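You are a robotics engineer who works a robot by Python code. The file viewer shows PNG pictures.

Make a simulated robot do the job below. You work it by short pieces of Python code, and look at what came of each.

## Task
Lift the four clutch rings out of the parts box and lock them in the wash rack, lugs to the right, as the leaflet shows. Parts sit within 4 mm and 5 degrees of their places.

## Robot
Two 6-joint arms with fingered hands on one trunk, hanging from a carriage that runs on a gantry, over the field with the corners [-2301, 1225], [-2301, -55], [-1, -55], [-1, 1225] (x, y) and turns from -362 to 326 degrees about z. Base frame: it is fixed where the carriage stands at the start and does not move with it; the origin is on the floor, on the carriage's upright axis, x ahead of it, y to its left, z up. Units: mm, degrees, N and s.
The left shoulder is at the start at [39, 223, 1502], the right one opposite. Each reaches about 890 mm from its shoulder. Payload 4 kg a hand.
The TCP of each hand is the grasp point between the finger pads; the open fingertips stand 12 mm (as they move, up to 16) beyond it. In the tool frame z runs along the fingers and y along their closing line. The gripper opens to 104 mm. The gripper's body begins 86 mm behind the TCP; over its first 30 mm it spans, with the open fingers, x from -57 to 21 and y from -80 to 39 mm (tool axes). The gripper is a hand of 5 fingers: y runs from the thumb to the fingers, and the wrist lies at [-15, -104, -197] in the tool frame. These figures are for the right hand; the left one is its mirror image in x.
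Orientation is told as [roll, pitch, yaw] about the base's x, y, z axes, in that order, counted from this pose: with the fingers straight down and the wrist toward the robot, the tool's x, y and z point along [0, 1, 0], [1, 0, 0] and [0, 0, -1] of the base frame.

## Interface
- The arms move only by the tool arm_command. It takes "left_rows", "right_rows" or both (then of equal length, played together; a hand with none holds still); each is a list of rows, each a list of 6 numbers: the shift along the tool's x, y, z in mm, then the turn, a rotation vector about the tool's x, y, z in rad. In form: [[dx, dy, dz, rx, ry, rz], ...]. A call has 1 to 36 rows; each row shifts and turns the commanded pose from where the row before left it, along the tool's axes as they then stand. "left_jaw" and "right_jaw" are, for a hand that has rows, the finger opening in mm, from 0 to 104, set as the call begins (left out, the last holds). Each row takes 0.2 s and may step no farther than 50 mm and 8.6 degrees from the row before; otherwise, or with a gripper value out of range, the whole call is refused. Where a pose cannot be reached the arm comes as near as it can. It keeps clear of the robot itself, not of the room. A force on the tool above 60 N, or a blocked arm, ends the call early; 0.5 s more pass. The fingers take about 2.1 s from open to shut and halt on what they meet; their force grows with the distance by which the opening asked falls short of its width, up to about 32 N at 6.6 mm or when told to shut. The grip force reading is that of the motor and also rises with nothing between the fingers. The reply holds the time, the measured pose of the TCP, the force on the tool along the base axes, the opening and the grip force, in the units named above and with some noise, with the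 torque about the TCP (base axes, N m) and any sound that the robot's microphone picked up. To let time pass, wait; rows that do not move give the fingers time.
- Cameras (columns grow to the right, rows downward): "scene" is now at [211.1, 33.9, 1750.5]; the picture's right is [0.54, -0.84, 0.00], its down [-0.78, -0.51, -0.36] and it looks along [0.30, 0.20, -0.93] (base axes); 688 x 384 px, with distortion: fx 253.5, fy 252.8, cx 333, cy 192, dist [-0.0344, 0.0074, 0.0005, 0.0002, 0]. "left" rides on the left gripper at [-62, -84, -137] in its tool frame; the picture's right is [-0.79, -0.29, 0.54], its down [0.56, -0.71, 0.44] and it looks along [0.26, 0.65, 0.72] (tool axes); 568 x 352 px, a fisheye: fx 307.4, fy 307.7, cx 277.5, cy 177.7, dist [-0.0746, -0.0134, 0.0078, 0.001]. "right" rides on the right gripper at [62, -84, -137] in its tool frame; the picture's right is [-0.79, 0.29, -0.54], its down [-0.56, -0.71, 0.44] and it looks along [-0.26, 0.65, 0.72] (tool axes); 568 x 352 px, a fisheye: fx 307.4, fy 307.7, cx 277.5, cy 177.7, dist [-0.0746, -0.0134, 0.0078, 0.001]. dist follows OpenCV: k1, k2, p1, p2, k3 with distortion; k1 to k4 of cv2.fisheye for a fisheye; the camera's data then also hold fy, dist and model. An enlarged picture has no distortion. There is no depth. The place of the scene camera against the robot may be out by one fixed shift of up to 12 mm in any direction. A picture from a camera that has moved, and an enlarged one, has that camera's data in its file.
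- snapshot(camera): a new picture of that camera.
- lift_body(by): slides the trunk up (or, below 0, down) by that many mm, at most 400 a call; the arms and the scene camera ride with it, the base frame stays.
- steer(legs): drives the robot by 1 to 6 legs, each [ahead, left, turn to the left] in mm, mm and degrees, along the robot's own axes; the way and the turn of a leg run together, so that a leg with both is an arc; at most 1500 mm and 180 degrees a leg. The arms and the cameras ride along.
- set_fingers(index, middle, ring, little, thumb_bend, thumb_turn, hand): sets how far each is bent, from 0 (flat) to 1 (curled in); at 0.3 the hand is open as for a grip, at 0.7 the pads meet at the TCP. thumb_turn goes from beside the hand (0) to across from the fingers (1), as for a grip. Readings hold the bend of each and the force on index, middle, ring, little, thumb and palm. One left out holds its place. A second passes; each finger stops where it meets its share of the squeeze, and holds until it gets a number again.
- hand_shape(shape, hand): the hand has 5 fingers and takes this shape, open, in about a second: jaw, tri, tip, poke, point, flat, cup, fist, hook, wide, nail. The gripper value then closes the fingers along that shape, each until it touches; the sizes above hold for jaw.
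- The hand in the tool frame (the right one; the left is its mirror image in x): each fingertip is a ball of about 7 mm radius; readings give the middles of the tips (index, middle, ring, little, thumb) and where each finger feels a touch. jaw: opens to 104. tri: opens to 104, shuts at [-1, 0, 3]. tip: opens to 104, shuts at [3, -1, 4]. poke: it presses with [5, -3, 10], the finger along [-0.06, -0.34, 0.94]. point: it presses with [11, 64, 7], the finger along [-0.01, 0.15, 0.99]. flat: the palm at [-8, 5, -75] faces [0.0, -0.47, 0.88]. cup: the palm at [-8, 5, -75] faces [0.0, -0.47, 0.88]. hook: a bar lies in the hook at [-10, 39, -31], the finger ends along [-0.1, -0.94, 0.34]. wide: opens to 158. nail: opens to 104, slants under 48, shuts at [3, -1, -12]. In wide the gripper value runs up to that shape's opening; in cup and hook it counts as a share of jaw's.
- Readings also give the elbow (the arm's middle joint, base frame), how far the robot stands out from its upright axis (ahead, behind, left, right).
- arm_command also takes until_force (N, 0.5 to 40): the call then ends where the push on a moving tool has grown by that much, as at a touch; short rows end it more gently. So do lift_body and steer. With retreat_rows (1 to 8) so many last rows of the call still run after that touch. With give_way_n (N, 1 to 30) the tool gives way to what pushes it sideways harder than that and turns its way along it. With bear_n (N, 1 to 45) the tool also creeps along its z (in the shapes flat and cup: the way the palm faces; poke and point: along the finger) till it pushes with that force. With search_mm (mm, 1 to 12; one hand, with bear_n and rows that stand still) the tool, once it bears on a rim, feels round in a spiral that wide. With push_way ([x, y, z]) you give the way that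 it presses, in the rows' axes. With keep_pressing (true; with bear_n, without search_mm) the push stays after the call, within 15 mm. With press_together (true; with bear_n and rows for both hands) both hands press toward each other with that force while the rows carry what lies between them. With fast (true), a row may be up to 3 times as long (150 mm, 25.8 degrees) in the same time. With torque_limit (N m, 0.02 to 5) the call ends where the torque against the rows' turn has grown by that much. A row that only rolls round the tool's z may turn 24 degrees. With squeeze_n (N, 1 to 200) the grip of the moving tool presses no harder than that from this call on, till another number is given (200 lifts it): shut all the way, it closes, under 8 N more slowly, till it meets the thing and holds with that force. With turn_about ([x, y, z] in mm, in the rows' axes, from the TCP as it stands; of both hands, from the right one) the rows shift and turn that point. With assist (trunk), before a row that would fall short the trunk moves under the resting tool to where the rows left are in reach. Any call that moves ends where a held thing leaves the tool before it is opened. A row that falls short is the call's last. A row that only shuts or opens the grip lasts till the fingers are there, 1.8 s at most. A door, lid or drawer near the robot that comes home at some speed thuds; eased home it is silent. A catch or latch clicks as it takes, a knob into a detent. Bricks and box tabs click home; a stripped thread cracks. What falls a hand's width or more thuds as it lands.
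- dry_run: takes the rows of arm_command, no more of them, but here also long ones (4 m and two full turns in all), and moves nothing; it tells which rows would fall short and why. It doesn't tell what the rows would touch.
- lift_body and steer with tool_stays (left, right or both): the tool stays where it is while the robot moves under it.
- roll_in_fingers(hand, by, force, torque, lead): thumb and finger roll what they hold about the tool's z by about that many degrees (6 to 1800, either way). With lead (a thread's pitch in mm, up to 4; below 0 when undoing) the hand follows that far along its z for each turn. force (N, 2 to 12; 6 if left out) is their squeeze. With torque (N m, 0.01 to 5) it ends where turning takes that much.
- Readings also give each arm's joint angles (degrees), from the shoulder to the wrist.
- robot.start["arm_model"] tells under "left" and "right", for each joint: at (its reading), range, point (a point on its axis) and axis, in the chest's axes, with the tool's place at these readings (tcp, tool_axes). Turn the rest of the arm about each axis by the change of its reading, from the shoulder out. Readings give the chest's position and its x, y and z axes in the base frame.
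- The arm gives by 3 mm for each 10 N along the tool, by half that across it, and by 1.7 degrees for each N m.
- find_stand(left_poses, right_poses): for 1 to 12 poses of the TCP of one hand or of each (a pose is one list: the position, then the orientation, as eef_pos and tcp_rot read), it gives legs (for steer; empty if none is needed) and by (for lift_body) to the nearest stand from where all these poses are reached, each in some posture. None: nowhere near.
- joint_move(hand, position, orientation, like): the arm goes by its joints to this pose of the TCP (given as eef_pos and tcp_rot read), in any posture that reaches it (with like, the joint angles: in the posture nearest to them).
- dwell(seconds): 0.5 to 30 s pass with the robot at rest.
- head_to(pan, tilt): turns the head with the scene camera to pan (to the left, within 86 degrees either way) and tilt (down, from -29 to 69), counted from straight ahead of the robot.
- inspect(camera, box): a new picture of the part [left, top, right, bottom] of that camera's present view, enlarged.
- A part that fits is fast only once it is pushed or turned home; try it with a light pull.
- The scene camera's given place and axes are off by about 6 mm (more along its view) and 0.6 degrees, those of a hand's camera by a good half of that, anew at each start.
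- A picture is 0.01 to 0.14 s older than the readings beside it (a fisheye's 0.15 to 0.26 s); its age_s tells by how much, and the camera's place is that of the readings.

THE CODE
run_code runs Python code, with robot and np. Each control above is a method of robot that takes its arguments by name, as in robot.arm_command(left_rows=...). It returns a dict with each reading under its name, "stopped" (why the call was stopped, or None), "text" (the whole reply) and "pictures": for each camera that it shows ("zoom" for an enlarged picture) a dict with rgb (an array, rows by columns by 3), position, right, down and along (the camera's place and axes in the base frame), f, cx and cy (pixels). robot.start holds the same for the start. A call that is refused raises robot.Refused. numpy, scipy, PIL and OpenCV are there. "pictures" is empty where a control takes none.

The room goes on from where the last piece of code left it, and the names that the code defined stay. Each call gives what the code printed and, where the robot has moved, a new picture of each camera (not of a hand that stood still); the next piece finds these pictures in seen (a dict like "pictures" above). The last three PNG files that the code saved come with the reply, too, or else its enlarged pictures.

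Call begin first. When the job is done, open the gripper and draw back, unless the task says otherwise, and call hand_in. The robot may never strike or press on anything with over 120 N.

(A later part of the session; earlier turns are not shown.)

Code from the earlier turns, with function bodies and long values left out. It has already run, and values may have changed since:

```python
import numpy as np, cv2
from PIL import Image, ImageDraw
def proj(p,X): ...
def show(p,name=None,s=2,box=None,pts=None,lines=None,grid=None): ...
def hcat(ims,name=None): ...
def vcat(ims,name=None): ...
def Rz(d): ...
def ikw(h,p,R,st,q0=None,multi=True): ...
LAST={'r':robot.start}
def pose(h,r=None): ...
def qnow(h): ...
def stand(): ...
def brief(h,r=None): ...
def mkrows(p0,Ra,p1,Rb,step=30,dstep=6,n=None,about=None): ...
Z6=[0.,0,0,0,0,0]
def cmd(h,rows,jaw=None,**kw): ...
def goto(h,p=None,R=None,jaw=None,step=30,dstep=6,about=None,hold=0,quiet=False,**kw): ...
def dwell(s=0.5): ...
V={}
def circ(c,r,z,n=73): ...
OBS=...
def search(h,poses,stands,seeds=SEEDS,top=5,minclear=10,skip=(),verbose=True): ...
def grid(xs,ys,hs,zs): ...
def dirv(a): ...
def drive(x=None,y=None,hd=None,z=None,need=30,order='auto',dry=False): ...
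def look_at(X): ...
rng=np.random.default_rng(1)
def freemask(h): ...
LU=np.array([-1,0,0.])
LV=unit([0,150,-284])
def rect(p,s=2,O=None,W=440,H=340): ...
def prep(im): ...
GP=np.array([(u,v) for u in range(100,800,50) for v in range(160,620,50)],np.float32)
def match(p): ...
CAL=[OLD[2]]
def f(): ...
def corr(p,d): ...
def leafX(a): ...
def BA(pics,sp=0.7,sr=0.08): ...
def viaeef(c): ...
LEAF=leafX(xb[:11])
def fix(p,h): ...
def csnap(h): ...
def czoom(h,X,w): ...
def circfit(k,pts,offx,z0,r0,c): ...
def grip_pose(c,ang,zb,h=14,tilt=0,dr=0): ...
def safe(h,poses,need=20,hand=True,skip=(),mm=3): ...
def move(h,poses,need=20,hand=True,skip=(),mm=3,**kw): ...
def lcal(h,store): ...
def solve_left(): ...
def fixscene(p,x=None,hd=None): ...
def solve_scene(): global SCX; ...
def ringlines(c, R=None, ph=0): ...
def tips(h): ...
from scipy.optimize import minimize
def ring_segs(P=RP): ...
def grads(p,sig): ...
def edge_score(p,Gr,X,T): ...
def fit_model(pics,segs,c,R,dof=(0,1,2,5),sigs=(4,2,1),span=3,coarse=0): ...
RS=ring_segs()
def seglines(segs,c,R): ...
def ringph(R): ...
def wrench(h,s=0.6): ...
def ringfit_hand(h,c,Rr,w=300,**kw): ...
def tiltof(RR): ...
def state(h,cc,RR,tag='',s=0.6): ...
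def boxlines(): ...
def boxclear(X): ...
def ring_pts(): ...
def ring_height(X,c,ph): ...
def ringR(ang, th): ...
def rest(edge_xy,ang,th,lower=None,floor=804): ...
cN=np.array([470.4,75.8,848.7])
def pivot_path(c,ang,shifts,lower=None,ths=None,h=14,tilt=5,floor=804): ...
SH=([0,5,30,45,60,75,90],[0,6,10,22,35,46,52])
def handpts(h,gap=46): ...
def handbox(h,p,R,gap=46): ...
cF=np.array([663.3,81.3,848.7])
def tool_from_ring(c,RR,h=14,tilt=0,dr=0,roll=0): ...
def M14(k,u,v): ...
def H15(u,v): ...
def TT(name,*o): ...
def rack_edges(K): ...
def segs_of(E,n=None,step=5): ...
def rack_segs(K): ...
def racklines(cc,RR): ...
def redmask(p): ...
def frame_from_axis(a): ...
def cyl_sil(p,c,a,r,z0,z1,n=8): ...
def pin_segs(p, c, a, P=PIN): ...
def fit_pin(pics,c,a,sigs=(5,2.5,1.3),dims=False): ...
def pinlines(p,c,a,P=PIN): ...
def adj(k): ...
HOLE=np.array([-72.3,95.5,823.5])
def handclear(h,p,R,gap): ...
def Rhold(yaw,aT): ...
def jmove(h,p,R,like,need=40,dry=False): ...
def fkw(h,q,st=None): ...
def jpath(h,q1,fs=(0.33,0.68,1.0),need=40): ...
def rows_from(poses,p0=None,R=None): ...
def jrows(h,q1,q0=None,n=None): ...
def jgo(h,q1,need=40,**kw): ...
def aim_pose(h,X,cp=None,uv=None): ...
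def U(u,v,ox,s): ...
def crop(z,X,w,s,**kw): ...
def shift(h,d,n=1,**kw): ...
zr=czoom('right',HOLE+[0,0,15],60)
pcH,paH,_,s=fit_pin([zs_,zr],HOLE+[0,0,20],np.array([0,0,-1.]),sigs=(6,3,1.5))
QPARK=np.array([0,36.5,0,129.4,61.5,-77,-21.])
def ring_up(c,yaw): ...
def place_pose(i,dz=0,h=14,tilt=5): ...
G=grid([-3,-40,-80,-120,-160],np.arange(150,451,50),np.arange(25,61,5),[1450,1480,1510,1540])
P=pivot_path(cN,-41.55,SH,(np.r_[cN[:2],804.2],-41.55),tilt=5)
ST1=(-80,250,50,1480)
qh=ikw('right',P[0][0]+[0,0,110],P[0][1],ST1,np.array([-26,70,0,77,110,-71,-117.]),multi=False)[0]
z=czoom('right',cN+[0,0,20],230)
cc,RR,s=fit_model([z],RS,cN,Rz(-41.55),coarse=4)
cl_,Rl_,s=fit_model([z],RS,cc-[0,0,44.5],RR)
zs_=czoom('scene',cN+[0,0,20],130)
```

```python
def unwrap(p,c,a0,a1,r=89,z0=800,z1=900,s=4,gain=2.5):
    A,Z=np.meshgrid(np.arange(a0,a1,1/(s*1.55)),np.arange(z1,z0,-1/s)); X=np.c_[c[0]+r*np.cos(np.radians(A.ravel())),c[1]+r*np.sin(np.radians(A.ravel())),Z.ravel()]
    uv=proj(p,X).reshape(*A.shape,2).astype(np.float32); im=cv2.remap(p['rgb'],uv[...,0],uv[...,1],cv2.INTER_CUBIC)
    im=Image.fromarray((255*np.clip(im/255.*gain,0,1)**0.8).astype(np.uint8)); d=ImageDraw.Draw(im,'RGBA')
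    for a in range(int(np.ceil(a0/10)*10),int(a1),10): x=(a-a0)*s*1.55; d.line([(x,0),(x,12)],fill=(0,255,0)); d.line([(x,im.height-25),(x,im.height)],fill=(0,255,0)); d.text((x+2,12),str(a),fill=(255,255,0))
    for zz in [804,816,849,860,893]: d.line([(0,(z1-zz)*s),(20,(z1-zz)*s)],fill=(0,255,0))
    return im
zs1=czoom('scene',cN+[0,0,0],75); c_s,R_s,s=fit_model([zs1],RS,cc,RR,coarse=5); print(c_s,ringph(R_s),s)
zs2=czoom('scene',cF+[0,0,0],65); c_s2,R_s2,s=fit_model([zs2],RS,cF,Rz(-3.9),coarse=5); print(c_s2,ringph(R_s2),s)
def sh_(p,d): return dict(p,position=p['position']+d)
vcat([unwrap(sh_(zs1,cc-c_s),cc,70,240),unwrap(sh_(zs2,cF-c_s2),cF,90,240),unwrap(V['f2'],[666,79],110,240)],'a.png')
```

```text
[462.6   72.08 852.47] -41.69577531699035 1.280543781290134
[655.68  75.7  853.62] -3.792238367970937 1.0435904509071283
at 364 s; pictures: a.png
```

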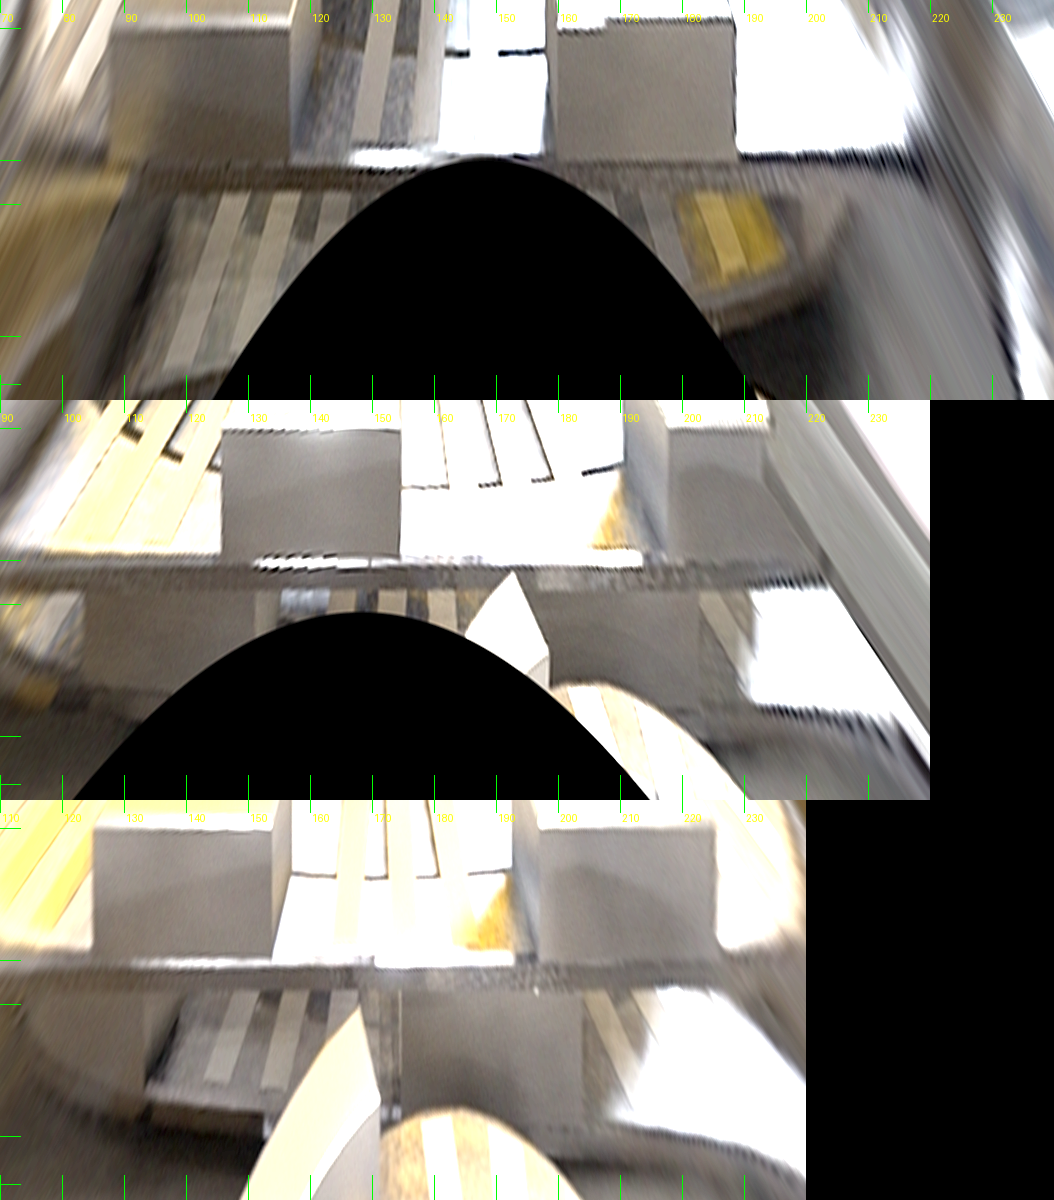

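```python
zs1=czoom('scene',cN+[-10,10,-10],115); c_s,R_s,s=fit_model([zs1],RS,c_s,RR); print(c_s,ringph(R_s),s)
u1=unwrap(sh_(zs1,cc-c_s),cc,70,240)
u2=unwrap(V['dR1c'],[470,76],130,260); u3=unwrap(z,cc,-110,60)
vcat([u1,u2,u3],'a.png')
LP=LEAF[np.argmin(np.linalg.norm(GP-[650,510],axis=1))]
zl_=czoom('scene',LP,45)
zl2=V.get('fa') or CAL[5][0]
def rect2(p,ctr,w=80,hh=55,s=6):
    U_,V_=np.meshgrid(np.arange(-w,w,1/s),np.arange(-hh,hh,1/s)); X=ctr+U_.ravel()[:,None]*LU+V_.ravel()[:,None]*LV
    uv=proj(p,X).reshape(*U_.shape,2).astype(np.float32); return Image.fromarray(cv2.remap(p['rgb'],uv[...,0],uv[...,1],cv2.INTER_CUBIC))
rect2(zl_,LP).save('b.png')
```

```text
[462.97  71.98 852.18] -41.558743220704216 1.3645978769827944
at 364 s; pictures: a.png, b.png
```

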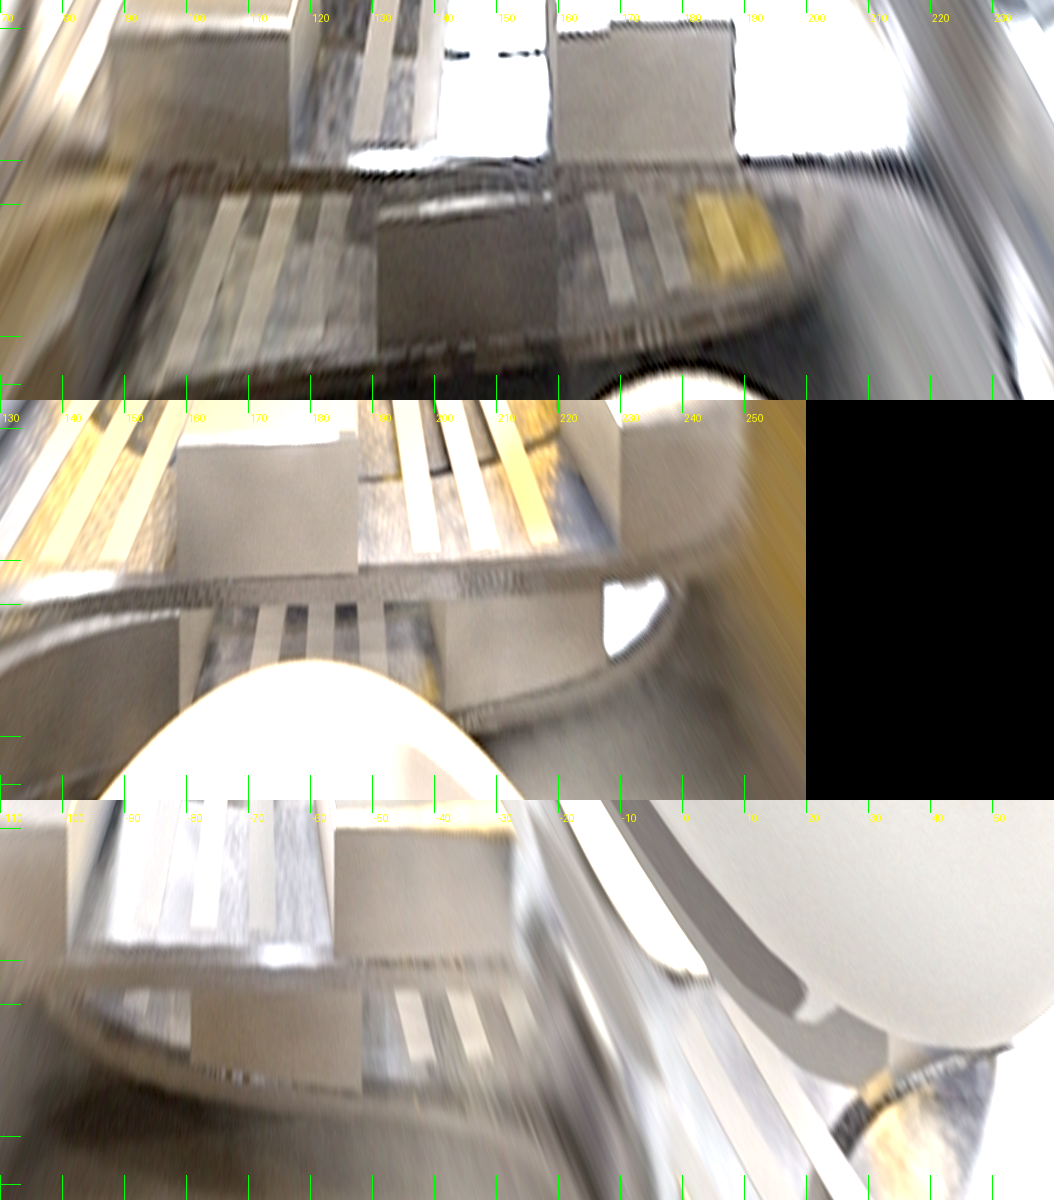

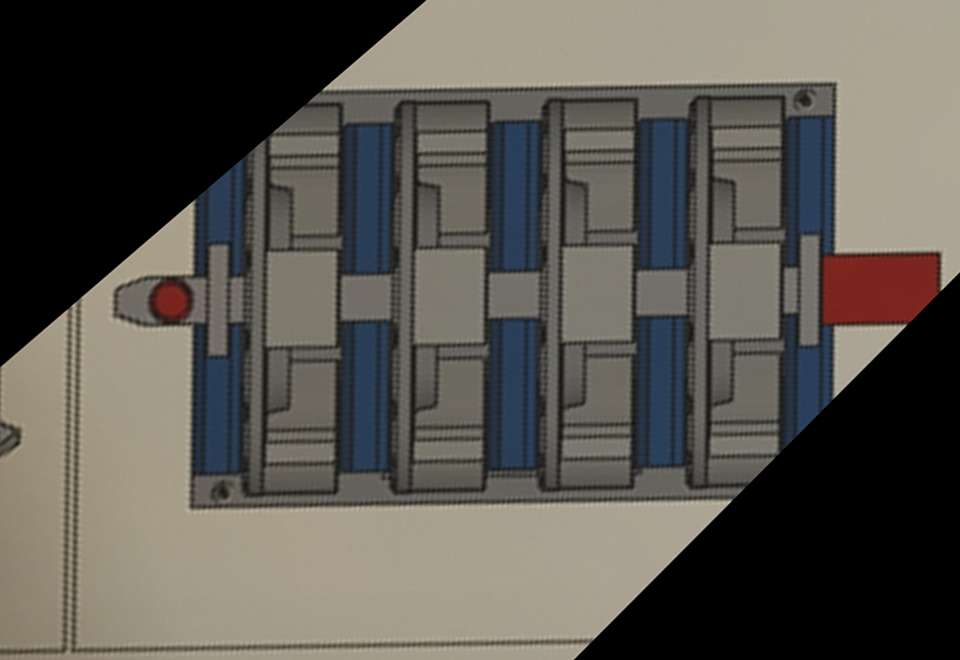

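```python
brief('right'); print(stand())
def lower_segs():
    M,T=ring_segs(); E=[]
    for k in range(5):
        for sd in [-1,1]:
            d=dirv(72*k+sd*14.3)*89; E.append((d+[0,0,12],d+[0,0,44]))
    M2,T2=segs_of(np.array(E),n=12); c=circ([0,0],89,11,145); c2=circ([0,0],89,4,145)
    return np.vstack([M,M2,(c[1:]+c[:-1])/2,(c2[1:]+c2[:-1])/2]),np.vstack([T,T2,np.diff(c,axis=0),np.diff(c2,axis=0)])
LS=lower_segs()
def visible(p,X,cu,cl):
    o=p['position']; ok=np.ones(len(X),bool)
    for zz,r0,r1 in [(4,43,90),(11,43,90),(23,43,50)]:
        Y=X+(o-X)*((cu[2]+zz-X[:,2])/(o[2]-X[:,2]))[:,None]; r=np.linalg.norm(Y[:,:2]-cu[:2],axis=1); ok&=~((r>r0)&(r<r1))
    Y=X+(o-X)*((915-X[:,2])/(o[2]-X[:,2]))[:,None]; ok&=(Y[:,0]>352)&(Y[:,0]<785)&(Y[:,1]>-44)&(Y[:,1]<200)
    return ok
def fit_lower(views,cu,c0,ph0):
    best=None
    for trial in range(2):
        segs=[]; X=LS[0]@Rz(ph0).T+c0
        for p_ in views: m=visible(p_,X,cu,c0); segs.append((LS[0][m],LS[1][m]))
        v=np.zeros(4)
        for sg in ([4,2,1.2] if trial==0 else [1.5]):
            Gs=[grads(p_,sg) for p_ in views]
            f=lambda v:-sum(edge_score(p_,G,S[0]@Rz(ph0+v[3]*.7).T+c0+v[:3]*[1,1,.3],S[1]@Rz(ph0+v[3]*.7).T) for p_,G,S in zip(views,Gs,segs))
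            st_=[v]+(sorted([rng.uniform(-7,7,4) for _ in range(400)],key=f)[:4] if sg==4 else [])
            v=min([minimize(f,s,method='Nelder-Mead',options=dict(initial_simplex=np.vstack([s,s+np.eye(4)*sg*.5]),xatol=.03,fatol=1e-5)) for s in st_],key=lambda r:r.fun).x
        sc=-f(v); c0=c0+v[:3]*[1,1,.3]; ph0+=v[3]*.7
    return c0,ph0,sc/len(views),segs
dwell(0.6)
z=czoom('right',cN+[0,0,10],230); cc,RR,s=fit_model([z],RS,cc,RR); print(cc,ringph(RR),s)
def reg(p_,c_est,R_est,c_true):
    c_,R_,s_=fit_model([p_],RS,c_est,R_est); return dict(p_,position=p_['position']+c_true-c_)
views=[z,reg(zs1,c_s,R_s,cc),reg(V['f1'],cN,RR,cc)]
cLo,phLo,sc,sg_=fit_lower(views,cc,np.array([468,81,805.]),1.); print('near lower',cLo,phLo,sc)
hcat([show(p_,s=0.95,lines=seglines(S,cLo,Rz(phLo))) for p_,S in zip(views,sg_)],'a.png')
```

```text
right t=364 stop: None pos [518.9  23.5 971.9] rot [  0.    4.7 137.9] F [-0.4  0.6  1. ] M [ 0.    0.   -0.01] gap 70.8 grip 0.0 ff [0.  0.  0.  0.1 0.  0. ] q [ -29.2   72.7    0.    78.   113.5  -69.2 -117.5]
(-78.8, 248.0, np.float64(49.48135897759506), 1479.5)
[471.37  74.94 849.16] -41.84275339475502 1.000231151251358
near lower [473.57  79.   806.28] 4.440659299429263 0.6636633572647764
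at 365 s; pictures: scene, a.png
```

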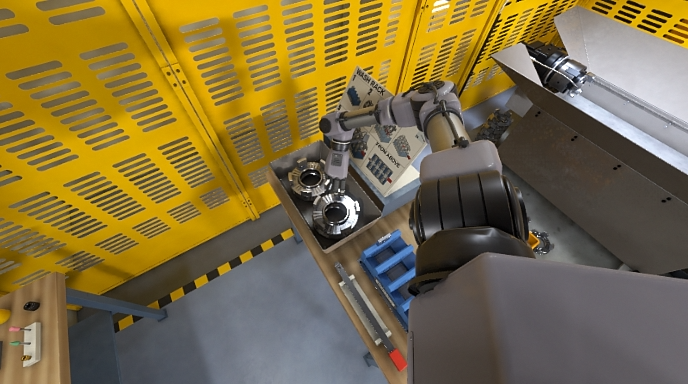

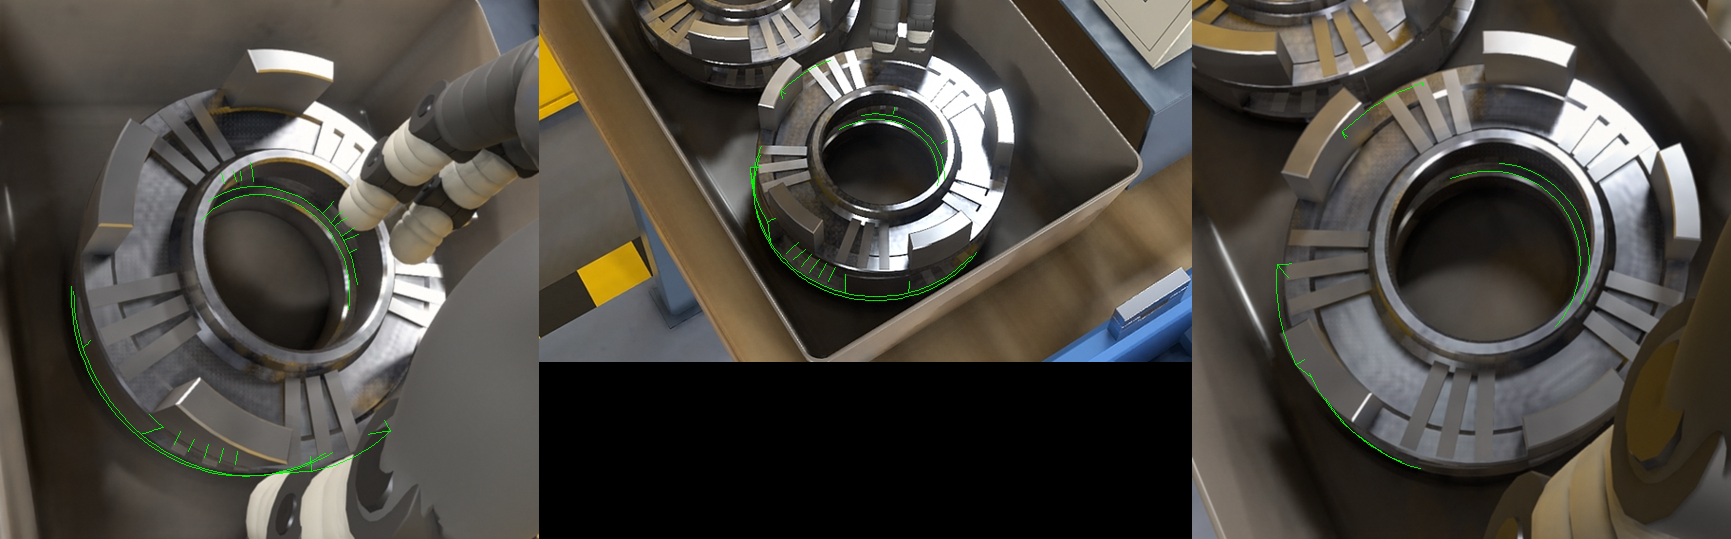

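```python
def bright(p,g=2.2): return dict(p,rgb=(255*np.clip(p['rgb']/255.*g,0,1)**0.8).astype(np.uint8))
a=show(bright(views[0]),s=2.2,box=[50,120,440,530],lines=seglines(sg_[0],cLo,Rz(phLo)),grid=50)
b=show(bright(views[1]),s=3.4,box=[205,60,505,330],lines=seglines(sg_[1],cLo,Rz(phLo)),grid=50)
hcat([a,b],'a.png')
```

```text
at 365 s; pictures: a.png
```

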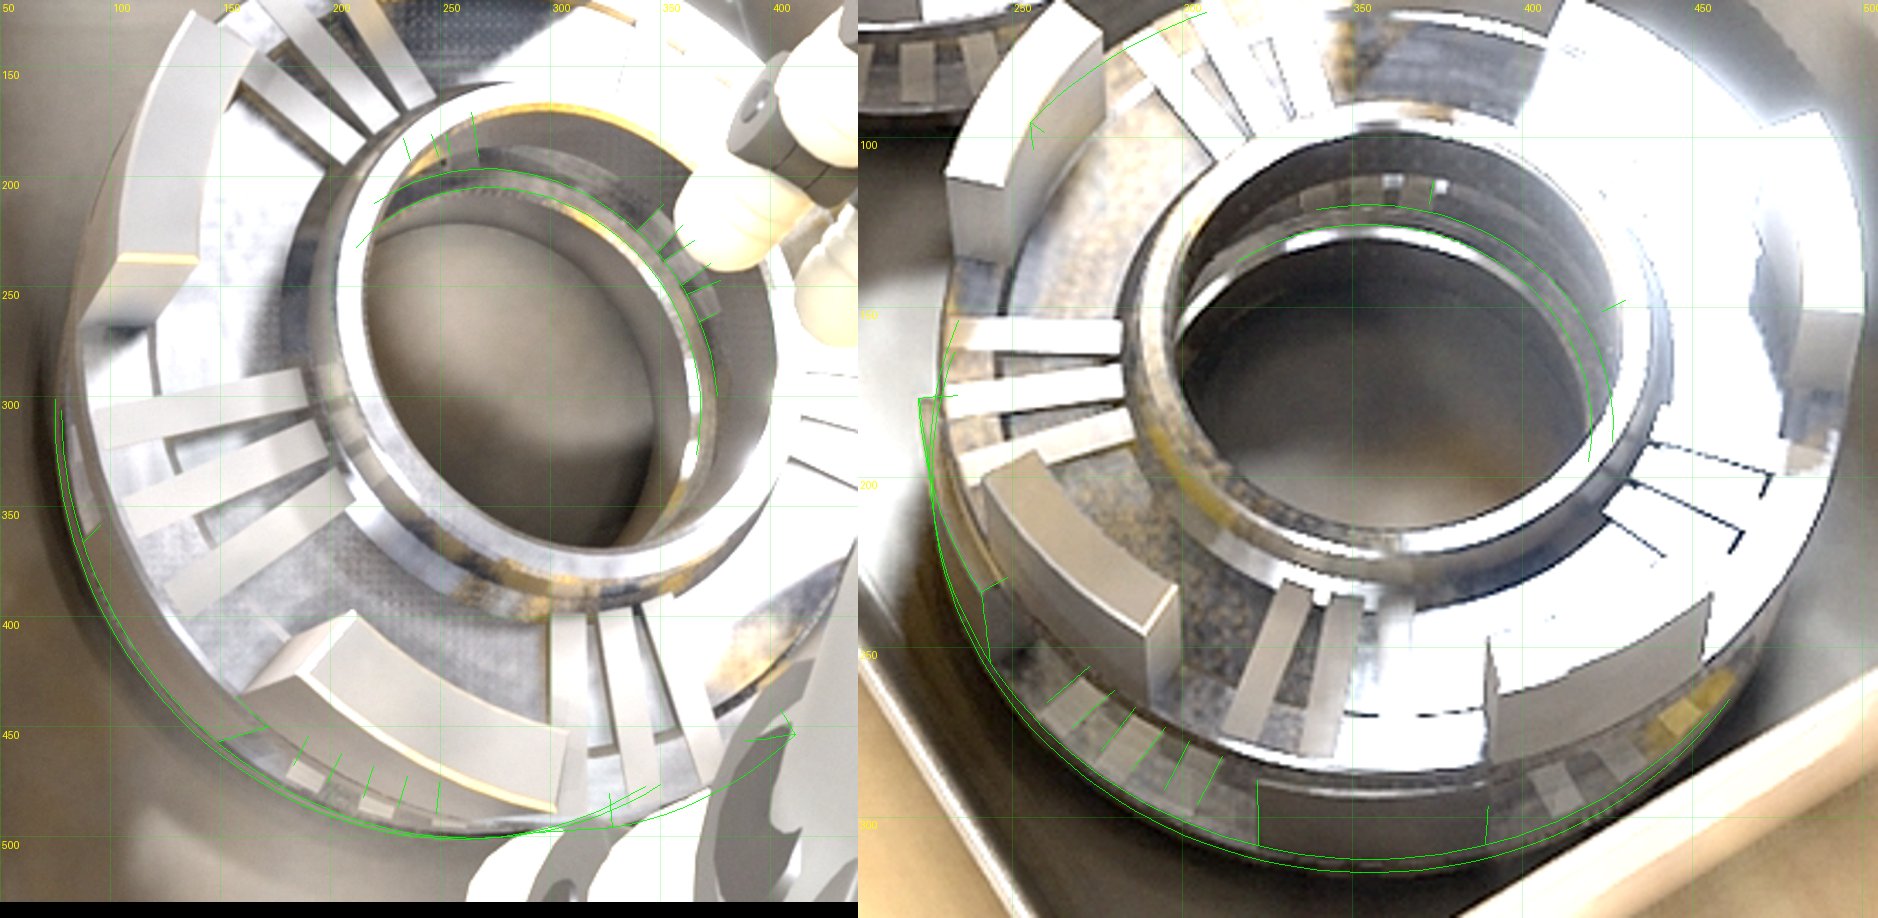

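```python
ZB=2.0
def ring_pts():
    P=[]
    for z_ in [ZB,6,11]: P.append(circ([0,0],89,z_,721))
    for r in [87,85,82,78,70,60,50]: P.append(circ([0,0],r,ZB,361))
    for k in range(5):
        a=np.radians(72*k+np.linspace(-14.3,14.3,30))
        for z_ in np.linspace(12,44.5,12): P.append(np.c_[89*np.cos(a),89*np.sin(a),np.full(30,z_)])
    return np.vstack(P)
RPTS=ring_pts()
LOW=(cLo,phLo); ang=phLo+144-180; u=dirv(ang)[:2]; print(ang)
for th in [0.5,3,6,10,15,22,30,40,50,60,70,80,90]:
    out=[]
    for sh in [4,10,14,20,26,32,38,44,50,56,62]:
        c,RR_,ct,bc=rest(cLo[:2]-u*(89-sh),ang,th,LOW); lc=Rz(-ang)@(ct-cLo); out.append('%d:z%.0f(%.0f,%.0f)b%.0f'%(sh,(c-RR_@[89,0,0])[2],-lc[0],abs(lc[1]),bc))
    print(th,' '.join(out))
```

```text
-31.559340700570743
0.5 4:z849(85,0)b21 10:z849(79,0)b18 14:z848(43,69)b16 20:z849(38,68)b13 26:z848(24,74)b10 32:z848(14,76)b7 38:z848(6,77)b3 44:z848(-50,60)b0 50:z848(-50,60)b-3 56:z848(-50,60)b-6 62:z848(-51,59)b-9
3 4:z849(85,0)b22 10:z849(79,0)b19 14:z847(43,69)b17 20:z847(38,68)b14 26:z847(24,74)b11 32:z847(14,76)b7 38:z846(6,77)b4 44:z844(-50,60)b1 50:z844(-51,60)b-3 56:z844(-51,60)b-6 62:z845(-51,59)b-9
6 4:z849(85,0)b24 10:z849(79,0)b21 14:z845(43,69)b18 20:z846(39,67)b15 26:z845(24,74)b12 32:z844(14,76)b8 38:z844(6,77)b5 44:z839(-50,60)b1 50:z839(-50,60)b-2 56:z840(-50,60)b-5 62:z841(-51,59)b-8
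10 4:z849(85,0)b24 10:z849(79,0)b23 14:z843(43,69)b20 20:z844(40,67)b17 26:z842(25,73)b14 32:z841(15,76)b10 38:z841(7,77)b7 44:z832(-51,59)b2 50:z833(-50,60)b-1 56:z834(-50,60)b-3 62:z835(-51,59)b-6
15 4:z849(86,0)b23 10:z849(80,0)b26 14:z840(44,69)b23 20:z841(41,66)b20 26:z839(27,73)b16 32:z838(16,76)b13 38:z837(9,77)b10 44:z827(46,0)b5 50:z826(36,26)b2 56:z826(-50,60)b-2 62:z828(-50,59)b-4
22 4:z849(86,0)b19 10:z849(80,0)b24 14:z845(76,15)b26 20:z838(42,67)b25 26:z836(31,71)b21 32:z833(20,75)b18 38:z832(10,77)b14 44:z828(5,77)b10 50:z826(37,25)b7 56:z825(27,35)b4 62:z824(19,40)b0
30 4:z849(86,0)b13 10:z849(80,0)b18 14:z846(78,0)b21 20:z833(42,68)b24 26:z833(36,69)b27 32:z829(24,74)b24 38:z827(15,76)b20 44:z828(46,0)b17 50:z826(37,24)b14 56:z824(28,34)b10 62:z823(20,40)b7
40 4:z849(86,0)b6 10:z849(80,0)b11 14:z846(79,0)b14 20:z827(44,70)b16 26:z830(42,66)b21 32:z826(31,71)b25 38:z825(49,0)b28 44:z828(46,0)b27 50:z826(38,22)b23 56:z824(30,33)b20 62:z822(22,38)b16
50 4:z849(87,0)b-1 10:z849(81,0)b4 14:z848(75,19)b7 20:z844(77,5)b12 26:z824(43,69)b13 32:z826(39,67)b19 38:z823(48,0)b22 44:z828(47,0)b26 50:z826(39,21)b29 56:z823(31,32)b29 62:z822(23,38)b26
60 4:z850(87,0)b-8 10:z850(81,0)b-3 14:z849(76,15)b0 20:z845(79,0)b5 26:z817(46,73)b5 32:z822(43,68)b11 38:z822(41,66)b16 44:z828(47,0)b21 50:z826(40,19)b24 56:z824(32,30)b27 62:z821(25,37)b29
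70 4:z850(87,0)b-15 10:z850(81,0)b-10 14:z849(77,12)b-7 20:z847(79,0)b-2 26:z817(65,0)b-2 32:z817(59,0)b3 38:z821(42,67)b9 44:z829(47,0)b15 50:z827(45,0)b19 56:z825(43,9)b22 62:z822(36,25)b24
80 4:z850(87,0)b-23 10:z850(81,0)b-17 14:z850(77,10)b-14 20:z849(80,0)b-9 26:z817(65,0)b-9 32:z817(59,0)b-4 38:z817(53,0)b1 44:z829(47,0)b8 50:z828(45,0)b13 56:z827(44,5)b17 62:z824(37,24)b20
90 4:z851(87,0)b-29 10:z851(81,0)b-24 14:z851(81,0)b-21 20:z851(80,0)b-15 26:z818(65,0)b-16 32:z818(59,0)b-11 38:z818(53,0)b-6 44:z829(47,0)b1 50:z829(45,0)b6 56:z829(44,1)b10 62:z826(38,22)b10
at 365 s; pictures: none, as the robot has not moved
```

```python
def restmap(LOW,ang,shs=[2,6,10,14,18,22,28,34,40,46,52]):
    u=dirv(ang)[:2]
    for th in [0.5,6,15,22,30,40,50,60,70,80,90]:
        out=[]
        for sh in shs:
            c,RR_,ct,bc=rest(LOW[0][:2]-u*(89-sh),ang,th,LOW); lc=Rz(-ang)@(ct-LOW[0]); out.append('%d:z%.0f(%.0f,%.0f)b%.0f'%(sh,(c-RR_@[89,0,0])[2],-lc[0],abs(lc[1]),bc))
        print(th,' '.join(out))
restmap(LOW,phLo-72)
for a_ in [phLo-72,phLo]:
    print(a_,[(tl,round(handbox('right',*tool_from_ring(np.r_[cLo[:2],849.2],ringR(a_,0),15,tl),50))) for tl in [0,5,8]])
SH2=([0,5,25,45,60,75,90],[0,4,8,20,32,42,48])
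G=grid([-3,-50,-100,-150,-200],np.arange(-50,551,50),np.arange(0,101,10),[1380,1430,1480,1530])
for a_ in [phLo-72,phLo]:
    P=pivot_path(cLo,a_,SH2,LOW,tilt=5,h=15); print(a_)
    res=search('right',[(P[0][0]+[0,0,60],P[0][1])]+P,G,seeds=[[-11,57,0,76,89,-82,-113],[20,50,0,66,77,-100,-80]],top=5,minclear=0)
```

```text
0.5 2:z849(81,33)b22 6:z849(77,31)b18 10:z849(74,30)b14 14:z849(61,48)b10 18:z848(-6,86)b7 22:z848(-6,88)b3 28:z848(-5,79)b-3 34:z848(-6,82)b-8 40:z848(-5,78)b-14 46:z848(-6,79)b-19 52:z848(-8,77)b-25
6 2:z848(81,33)b23 6:z848(78,31)b22 10:z848(74,30)b18 14:z847(63,46)b14 18:z841(-6,84)b9 22:z841(-6,80)b6 28:z842(-5,82)b0 34:z842(-6,80)b-5 40:z843(-5,82)b-11 46:z844(-6,80)b-16 52:z844(-8,77)b-22
15 2:z847(82,33)b19 6:z847(78,31)b23 10:z848(75,30)b27 14:z846(66,40)b23 18:z840(52,57)b18 22:z829(-6,84)b13 28:z831(-5,80)b8 34:z832(-6,83)b2 40:z834(-6,83)b-3 46:z836(-5,80)b-8 52:z837(-6,77)b-14
22 2:z846(82,33)b14 6:z847(78,32)b18 10:z847(75,30)b21 14:z846(69,35)b25 18:z841(52,57)b28 22:z832(50,59)b23 28:z822(-6,88)b16 34:z825(49,0)b11 40:z827(48,0)b5 46:z829(-6,82)b0 52:z831(-5,78)b-5
30 2:z846(82,33)b8 6:z846(79,32)b12 10:z846(75,30)b15 14:z846(71,30)b19 18:z841(57,52)b22 22:z835(51,58)b24 28:z824(51,59)b28 34:z822(46,0)b23 40:z827(48,0)b19 46:z828(44,0)b13 52:z825(34,28)b7
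40 2:z844(81,34)b0 6:z845(80,32)b4 10:z846(76,30)b8 14:z846(73,29)b12 18:z842(70,34)b15 22:z837(67,38)b18 28:z830(68,37)b22 34:z822(67,39)b26 40:z826(49,0)b32 46:z828(44,0)b34 52:z825(35,27)b28
50 2:z841(82,33)b-7 6:z845(81,33)b-3 10:z845(77,31)b1 14:z846(73,30)b5 18:z843(72,29)b8 22:z840(72,29)b11 28:z834(71,33)b16 34:z829(68,37)b21 40:z826(49,0)b26 46:z828(45,0)b31 52:z825(36,25)b34
60 2:z838(82,33)b-14 6:z844(82,33)b-9 10:z845(78,31)b-6 14:z845(74,30)b-2 18:z843(69,35)b2 22:z841(74,30)b5 28:z838(71,33)b10 34:z834(70,34)b15 40:z830(72,33)b20 46:z828(45,0)b25 52:z825(37,24)b30
70 2:z833(83,33)b-21 6:z842(82,34)b-16 10:z845(79,32)b-12 14:z845(75,30)b-8 18:z845(71,32)b-5 22:z843(71,33)b-1 28:z840(70,34)b4 34:z838(72,33)b9 40:z836(72,33)b14 46:z834(72,33)b19 52:z832(71,33)b25
80 2:z817(89,0)b-31 6:z832(82,33)b-25 10:z845(80,32)b-19 14:z845(76,30)b-15 18:z846(72,29)b-11 22:z845(72,29)b-8 28:z843(71,32)b-2 34:z841(72,33)b3 40:z840(71,33)b8 46:z839(71,33)b14 52:z838(71,33)b19
90 2:z806(89,0)b-40 6:z818(85,0)b-34 10:z845(81,33)b-26 14:z845(77,31)b-22 18:z846(73,30)b-18 22:z846(73,30)b-15 28:z846(72,29)b-9 34:z844(73,33)b-4 40:z844(73,33)b2 46:z844(73,33)b7 52:z844(73,33)b13
-67.55934070057074 [(0, 7), (5, 9), (8, 10)]
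4.440659299429263 [(0, 62), (5, 62), (8, 62)]
-67.55934070057074
  n 278
   [  -3.  350.   40. 1530.] mm 23 sv 38 cl 41 [ -27.   58.    0.   70.  106.  -61. -114.] [-13.   1.   0.  80. -53. -92. -62.]
   [  -3.  400.   30. 1480.] mm 21 sv 43 cl 41 [ -16.   59.    0.   72.   98.  -74. -111.] [-12.   0.   0.  89. -57. -89. -75.]
   [ -50.  350.   30. 1480.] mm 19 sv 34 cl 41 [  -1.   50.    0.   67.   85.  -83. -107.] [ -2.  -2.   0.  78. -60. -90. -75.]
   [-100.  100.   50. 1530.] mm 19 sv 45 cl 41 [ -6.  44.   0.  72.  81. -67. -88.] [ 25.  -3.   0.  35. -51. -96. -48.]
   [ -50.  250.   40. 1530.] mm 19 sv 44 cl 41 [ -12.   48.    0.   72.   87.  -69. -100.] [  3.  -4.   0.  63. -58. -93. -60.]
4.440659299429263
  n 61
   [ -50.    0.   80. 1530.] mm 23 sv 36 cl 40 [ -16.   51.    0.   70.   85.  -81. -131.] [-39.  -0.   0.  93. -69. -61. -64.]
   [ -50.   50.   70. 1530.] mm 23 sv 34 cl 37 [  -6.   45.    0.   69.   72.  -91. -135.] [-39.  -0.   0.  93. -74. -53. -66.]
   [ -50.  100.   70. 1530.] mm 20 sv 40 cl 41 [ -15.   49.    0.   71.   79.  -86. -137.] [-46.   3.   0.  94. -75. -52. -59.]
   [-100.   50.   70. 1480.] mm 19 sv 28 cl 41 [  -2.   51.    0.   65.   76.  -96. -137.] [-41.   7.   0. 104. -61. -58. -76.]
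   [ -50.   50.   70. 1480.] mm 21 sv 50 cl 15 [ -14.   53.    0.   81.   82.  -89. -127.] [-43.  -2.   0. 105. -70. -56. -76.]
at 365 s; pictures: none, as the robot has not moved
```

```python
SH2=([0,5,15,30,40,50,60,70,80,90],[3,4,6,11,15,20,28,36,44,50])
angN=phLo-72
P=pivot_path(cLo,angN,SH2,LOW,tilt=5,h=15.5)
g0=tool_from_ring(cc,ringR(ringph(RR),0),15.5,5)
G=grid([-3,-30,-60],np.arange(275,426,25),np.arange(25,51,5),[1470,1500,1530])
res=search('right',[(g0[0]+[0,0,100],g0[1]),g0]+P,G,seeds=[qnow('right')],top=4,minclear=0)
S=res[0][0]; drive(S[0]-3,S[1],S[2],S[3])
move('right',[(g0[0]+[0,0,90],g0[1])],need=0,jaw=66); look_at([470,80,900]); dwell(0.6)
z=czoom('right',cN+[0,0,10],240); cc,RR,s=fit_model([z],RS,cc,RR); print(cc,ringph(RR),s)
g0=tool_from_ring(np.r_[cc[:2],849.1],ringR(ringph(RR),0),15.5,5,dr=-0.5)
goto('right',g0[0]+[0,0,42],g0[1],quiet=True)
r=goto('right',g0[0],g0[1],step=8,until_force=5)
assert not r['stopped']
cmd('right',[Z6]*8,jaw=0,squeeze_n=200); brief('right')
cc,RR,z=state('right',cc,RR,'gripped')
show(z,'a.png',s=1.2,lines=seglines(RS,cc,RR),pts=tips('right'))
```

```text
n 78
   [  -3.  325.   40. 1530.] mm 22 sv 31 cl 41 [ -20.   58.    0.   78.   94.  -77. -120.] [-11.  -1.   0.  78. -55. -92. -62.]
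   [  -3.  350.   35. 1500.] mm 21 sv 39 cl 41 [ -15.   59.    0.   79.   91.  -84. -120.] [-11.  -2.   0.  84. -58. -91. -69.]
   [  -3.  375.   35. 1500.] mm 21 sv 29 cl 41 [ -16.   60.    0.   76.   93.  -84. -124.] [-13.   1.   0.  86. -55. -91. -69.]
   [  -3.  325.   45. 1530.] mm 20 sv 34 cl 41 [ -33.   65.    0.   78.  106.  -67. -124.] [-14.   2.   0.  81. -50. -95. -59.]
drive clearance 35
stand [  -7.1   324.8    39.99 1527.7 ]
path {'q': array([ -17.6,   55.9,    0. ,   74.8,   91.1,  -79.3, -121.7]), 'mm': 36, 'cl': 18, 'sv': 45}
right t=369 stop: None pos [521.3  31.8 954. ] rot [  0.    4.8 137.9] F [ 0.3  0.  -0.2] M [0.   0.03 0.  ] gap 64.6 grip 0.1 ff [0.  0.  0.  0.  0.1 0.1] q [ -17.2   55.7    0.    74.5   91.   -79.5 -121.7]
   > right joints allow a turn about the tool's z of: [70.0, -60.0]
[471.51  75.96 848.58] -41.655329286534624 0.9689012151857281
right t=374 stop: None pos [518.8  33.4 865.1] rot [ -0.1   5.  138.3] F [-1.1  0.3  0.5] M [ 0.02 -0.02  0.02] gap 64.6 grip 0.1 ff [0.  0.1 0.  0.  0.1 0. ] q [   2.9   40.4    0.    44.    72.7  -82.3 -139.5]
   > right joints allow a turn about the tool's z of: [80.0, -50.0]
right t=377 stop: None pos [520.   32.9 865.1] rot [  0.    5.  138.4] F [-1.1 -2.3  0.5] M [-0.01  0.01  0.08] gap 35.9 grip 31.7 ff [15.4 15.   0.1  0.1 30.   0.1] q [   3.2   40.4    0.    43.6   72.4  -82.4 -139.6]
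   > right joints allow a turn about the tool's z of: [80.0, -50.0]
gripped F [-1.08 -1.47  0.61] Mt [-0.05  0.02 -0.03] tcp [520.   32.9 865.1] rel -4.9 ring [472.32  75.05 848.65] tilt 0.4 s 0.73 tip heights [10.   9.9 16.1] [15.3 14.9 30.1] 35.9
at 377 s; pictures: scene, right, left, a.png
```

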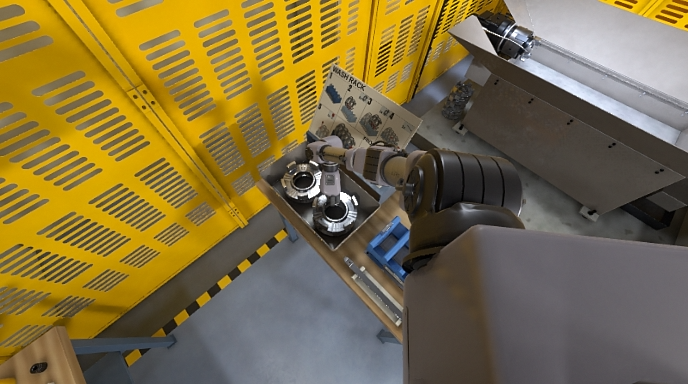

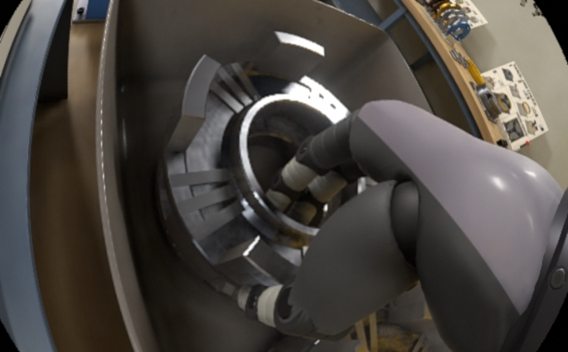

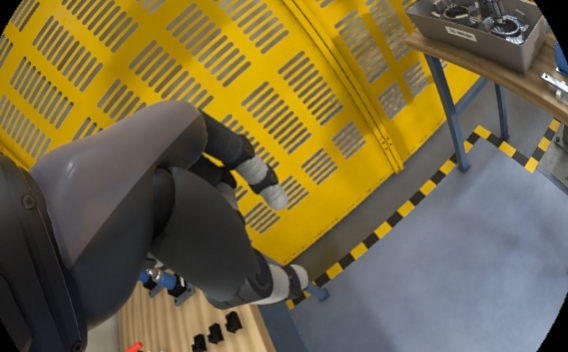

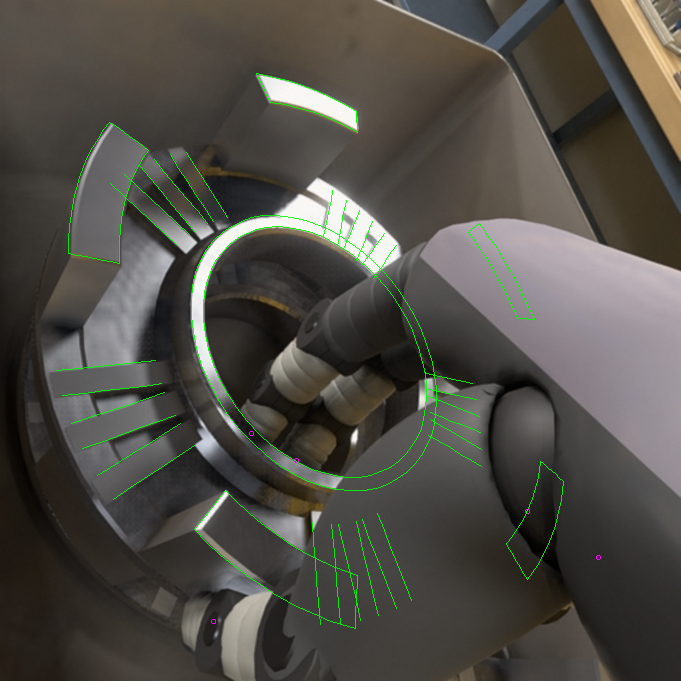

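```python
CMD={}
def setcmd(h): CMD[h]=pose(h)
def cgo(h,p,R,step=10,dstep=2.5,about=None,**kw):
    rows=mkrows(*CMD[h],np.array(p,float),R,step,dstep,about=about)
    for i in range(0,len(rows),36):
        r=cmd(h,rows[i:i+36],**kw)
        if r['stopped']: brief(h); setcmd(h); return r
    CMD[h]=(np.array(p,float),R); return r
setcmd('right'); t0_,R0_=CMD['right']
RR=Rz(ringph(RR)); cc=np.r_[cc[:2],848.8]
cT=R0_.T@(cc-t0_); RT=R0_.T@RR     # ring in the tool frame
a0=ringph(RR); tgtc=np.r_[cLo[:2],848.8]
for f in [0,0.15,0.4,0.7,1.0]:
    Rn=Rz(a0+(angN-1-a0)*f)@RT.T; c_=cc+(tgtc-cc)*f if f==0 else c00+(tgtc-c00)*f
    if f==0: c00=cc.copy(); ce,Re=cc.copy(),RR.copy()
    r=cgo('right',c_+[0,0,2.5]-Rn@cT,Rn,step=4,dstep=1.5,about=cT)
    t,R=pose('right'); ce,Re,z=state('right',t+R@cT,R@RT,f); print('   phase',round(ringph(Re),1))
    F=np.array(LAST['r']['right_mean force'])
    if np.hypot(F[0],F[1])>15 or r['stopped']: break
zs1=czoom('scene',cN+[-10,10,-10],115)
hcat([show(z,s=1.2,lines=seglines(RS,ce,Re),pts=tips('right')),show(bright(zs1,1.5),s=1.6)],'a.png')
```

```text
0 F [ 0.64 -2.35 -6.62] Mt [-0.01  0.05 -0.11] tcp [519.8  33.2 865.6] rel -5.0 ring [472.16  75.04 848.38] tilt 0.2 s 0.73 tip heights [10.3 10.7 16.2] [14.3 14.4 30.7] 34.8
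   phase -41.9
0.15 F [ 0.66 -0.15 -7.87] Mt [-0.06 -0.   -0.18] tcp [515.9  32.4 866. ] rel -4.9 ring [469.51  76.17 848.75] tilt 0.4 s 0.75 tip heights [10.5 10.6 16.6] [14.1 16.4 29.6] 34.1
   phase -43.1
0.4 F [-2.18 -1.67 -4.12] Mt [-0.08  0.03 -0.46] tcp [510.8  27.  865.5] rel -5.2 ring [467.87  75.25 846.8 ] tilt 0.4 s 0.77 tip heights [13.  12.4 18.6] [13.5 18.1 28.5] 33.5
   phase -48.0
0.7 F [-1.29 -0.7  -3.66] Mt [-0.07  0.04 -0.51] tcp [504.3  24.2 865.7] rel -4.9 ring [468.74  77.24 847.67] tilt 0.2 s 0.79 tip heights [12.2 12.5 17.4] [14.3 17.1 28.5] 33.6
   phase -56.4
1.0 F [-0.9  -1.43 -4.22] Mt [-0.1   0.01 -0.46] tcp [496.5  20.2 864.9] rel -4.7 ring [468.96  76.66 847.74] tilt 0.5 s 0.76 tip heights [10.9 10.2 16. ] [13.3 18.1 29.6] 33.6
   phase -64.1
at 386 s; pictures: scene, right, a.png
```

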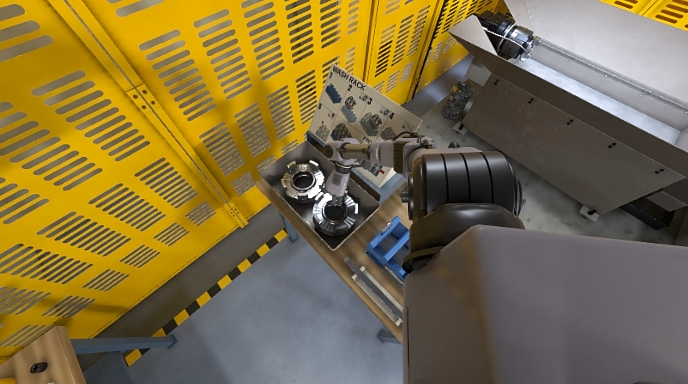

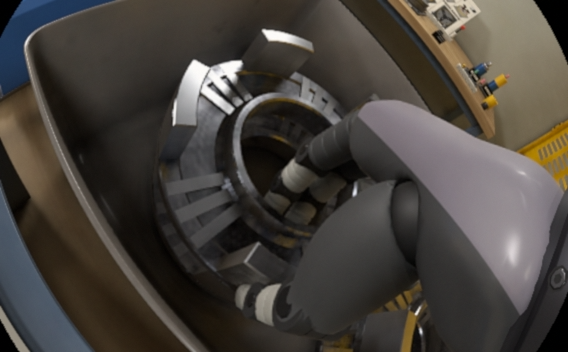

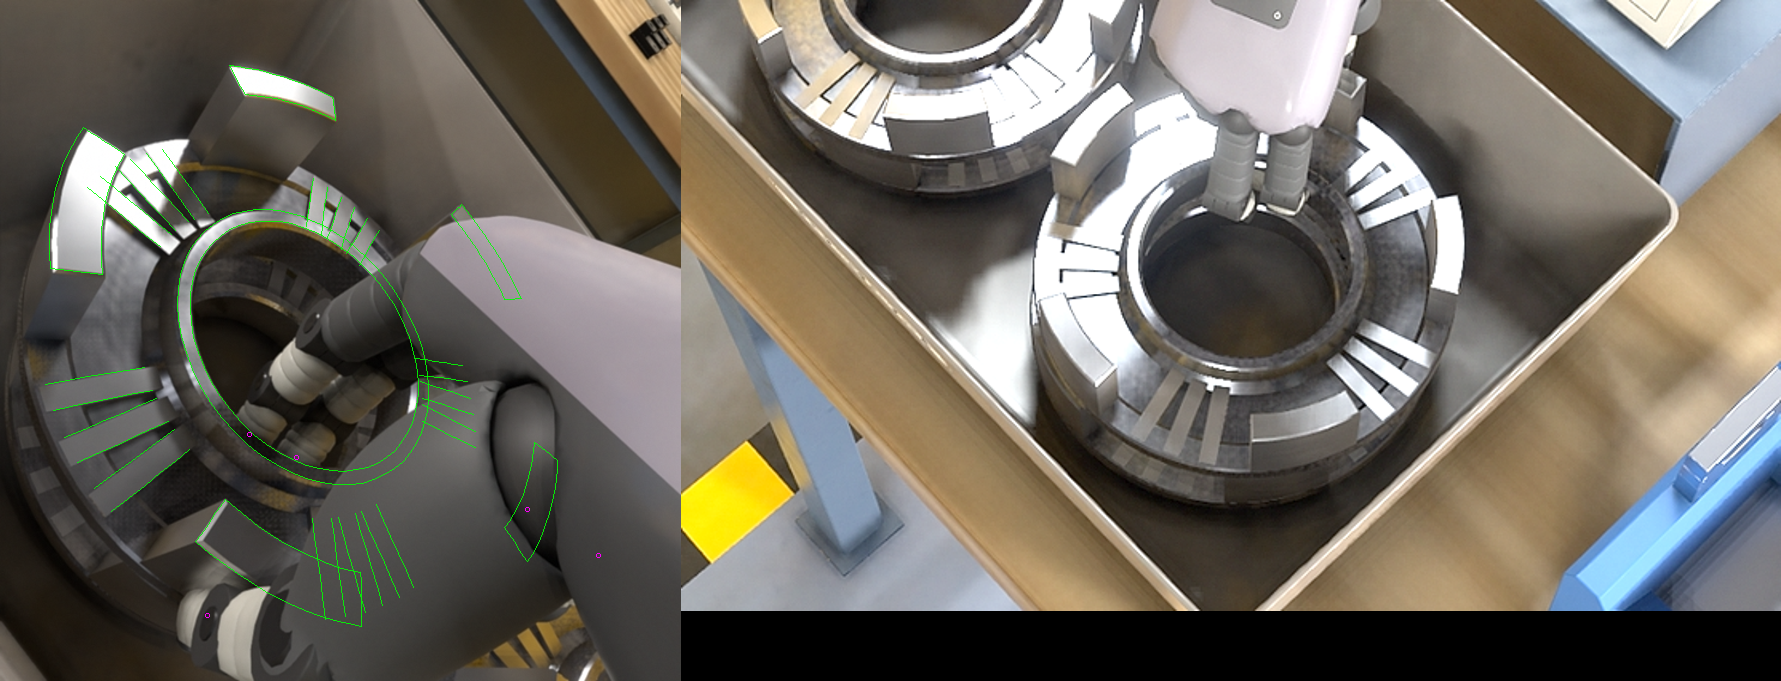

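```python
p_,R_=CMD['right']; cgo('right',p_,Rz(-4)@R_,dstep=1)
ce,Re,z=state('right',ce,Re,'more'); print(ringph(Re))
p_,R_=CMD['right']; cgo('right',p_-[0,0,2],Rz(3.5)@R_,dstep=1)
ce,Re,z=state('right',ce,Re,'relaxed'); print(ringph(Re))
cmd('right',[Z6]*4,jaw=54); dwell(0.5); brief('right')
z=czoom('right',ce+[0,0,10],320); cc,RR,s=fit_model([z],RS,np.r_[ce[:2],849],Rz(ringph(Re))); print('top',cc,ringph(RR),s)
zs1=czoom('scene',cN+[-10,10,-10],115); c_s,R_s,s=fit_model([zs1],RS,cc+[-7,-3,3],RR,coarse=6); print(c_s,ringph(R_s),s)
views=[z,dict(zs1,position=zs1['position']+cc-c_s)]
cL2,ph2,sc,sg_=fit_lower(views,cc,cLo.copy(),phLo); print('lower',cL2,ph2,sc)
hcat([show(bright(p_,1.7),s=1.3,lines=seglines(S_,cL2,Rz(ph2))) for p_,S_ in zip(views,sg_)],'a.png')
```

```text
more F [-2.66 -0.86 -4.03] Mt [-0.1   0.01 -0.46] tcp [495.8  20.  866. ] rel -4.5 ring [470.78  77.81 848.91] tilt 0.7 s 0.77 tip heights [10.9 10.1 16.3] [13.7 19.1 30.3] 33.4
-65.99162981543493
relaxed F [-1.05  1.68  0.44] Mt [-0.01  0.04 -0.28] tcp [497.4  20.4 865.8] rel -4.5 ring [471.36  77.62 848.9 ] tilt 0.5 s 0.75 tip heights [10.7 10.  15.8] [16.2 16.8 28.9] 33.5
-65.94612494779356
right t=393 stop: None pos [497.6  20.  865.6] rot [  0.3   4.9 111.2] F [0.5 0.4 0. ] M [-0.02 -0.01  0.  ] gap 54.9 grip 0.1 ff [0. 0. 0. 0. 0. 0.] q [ -13.2   45.9    0.    56.9   92.3  -66.5 -116.5]
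top [471.24  78.48 847.76] -65.92831362794445 0.8460350296168435
[462.96  77.29 853.92] -65.89406357358682 1.3446853005048267
lower [473.59  79.5  803.48] 4.1373933742129765 0.6501278563855152
at 393 s; pictures: scene, right, a.png
```

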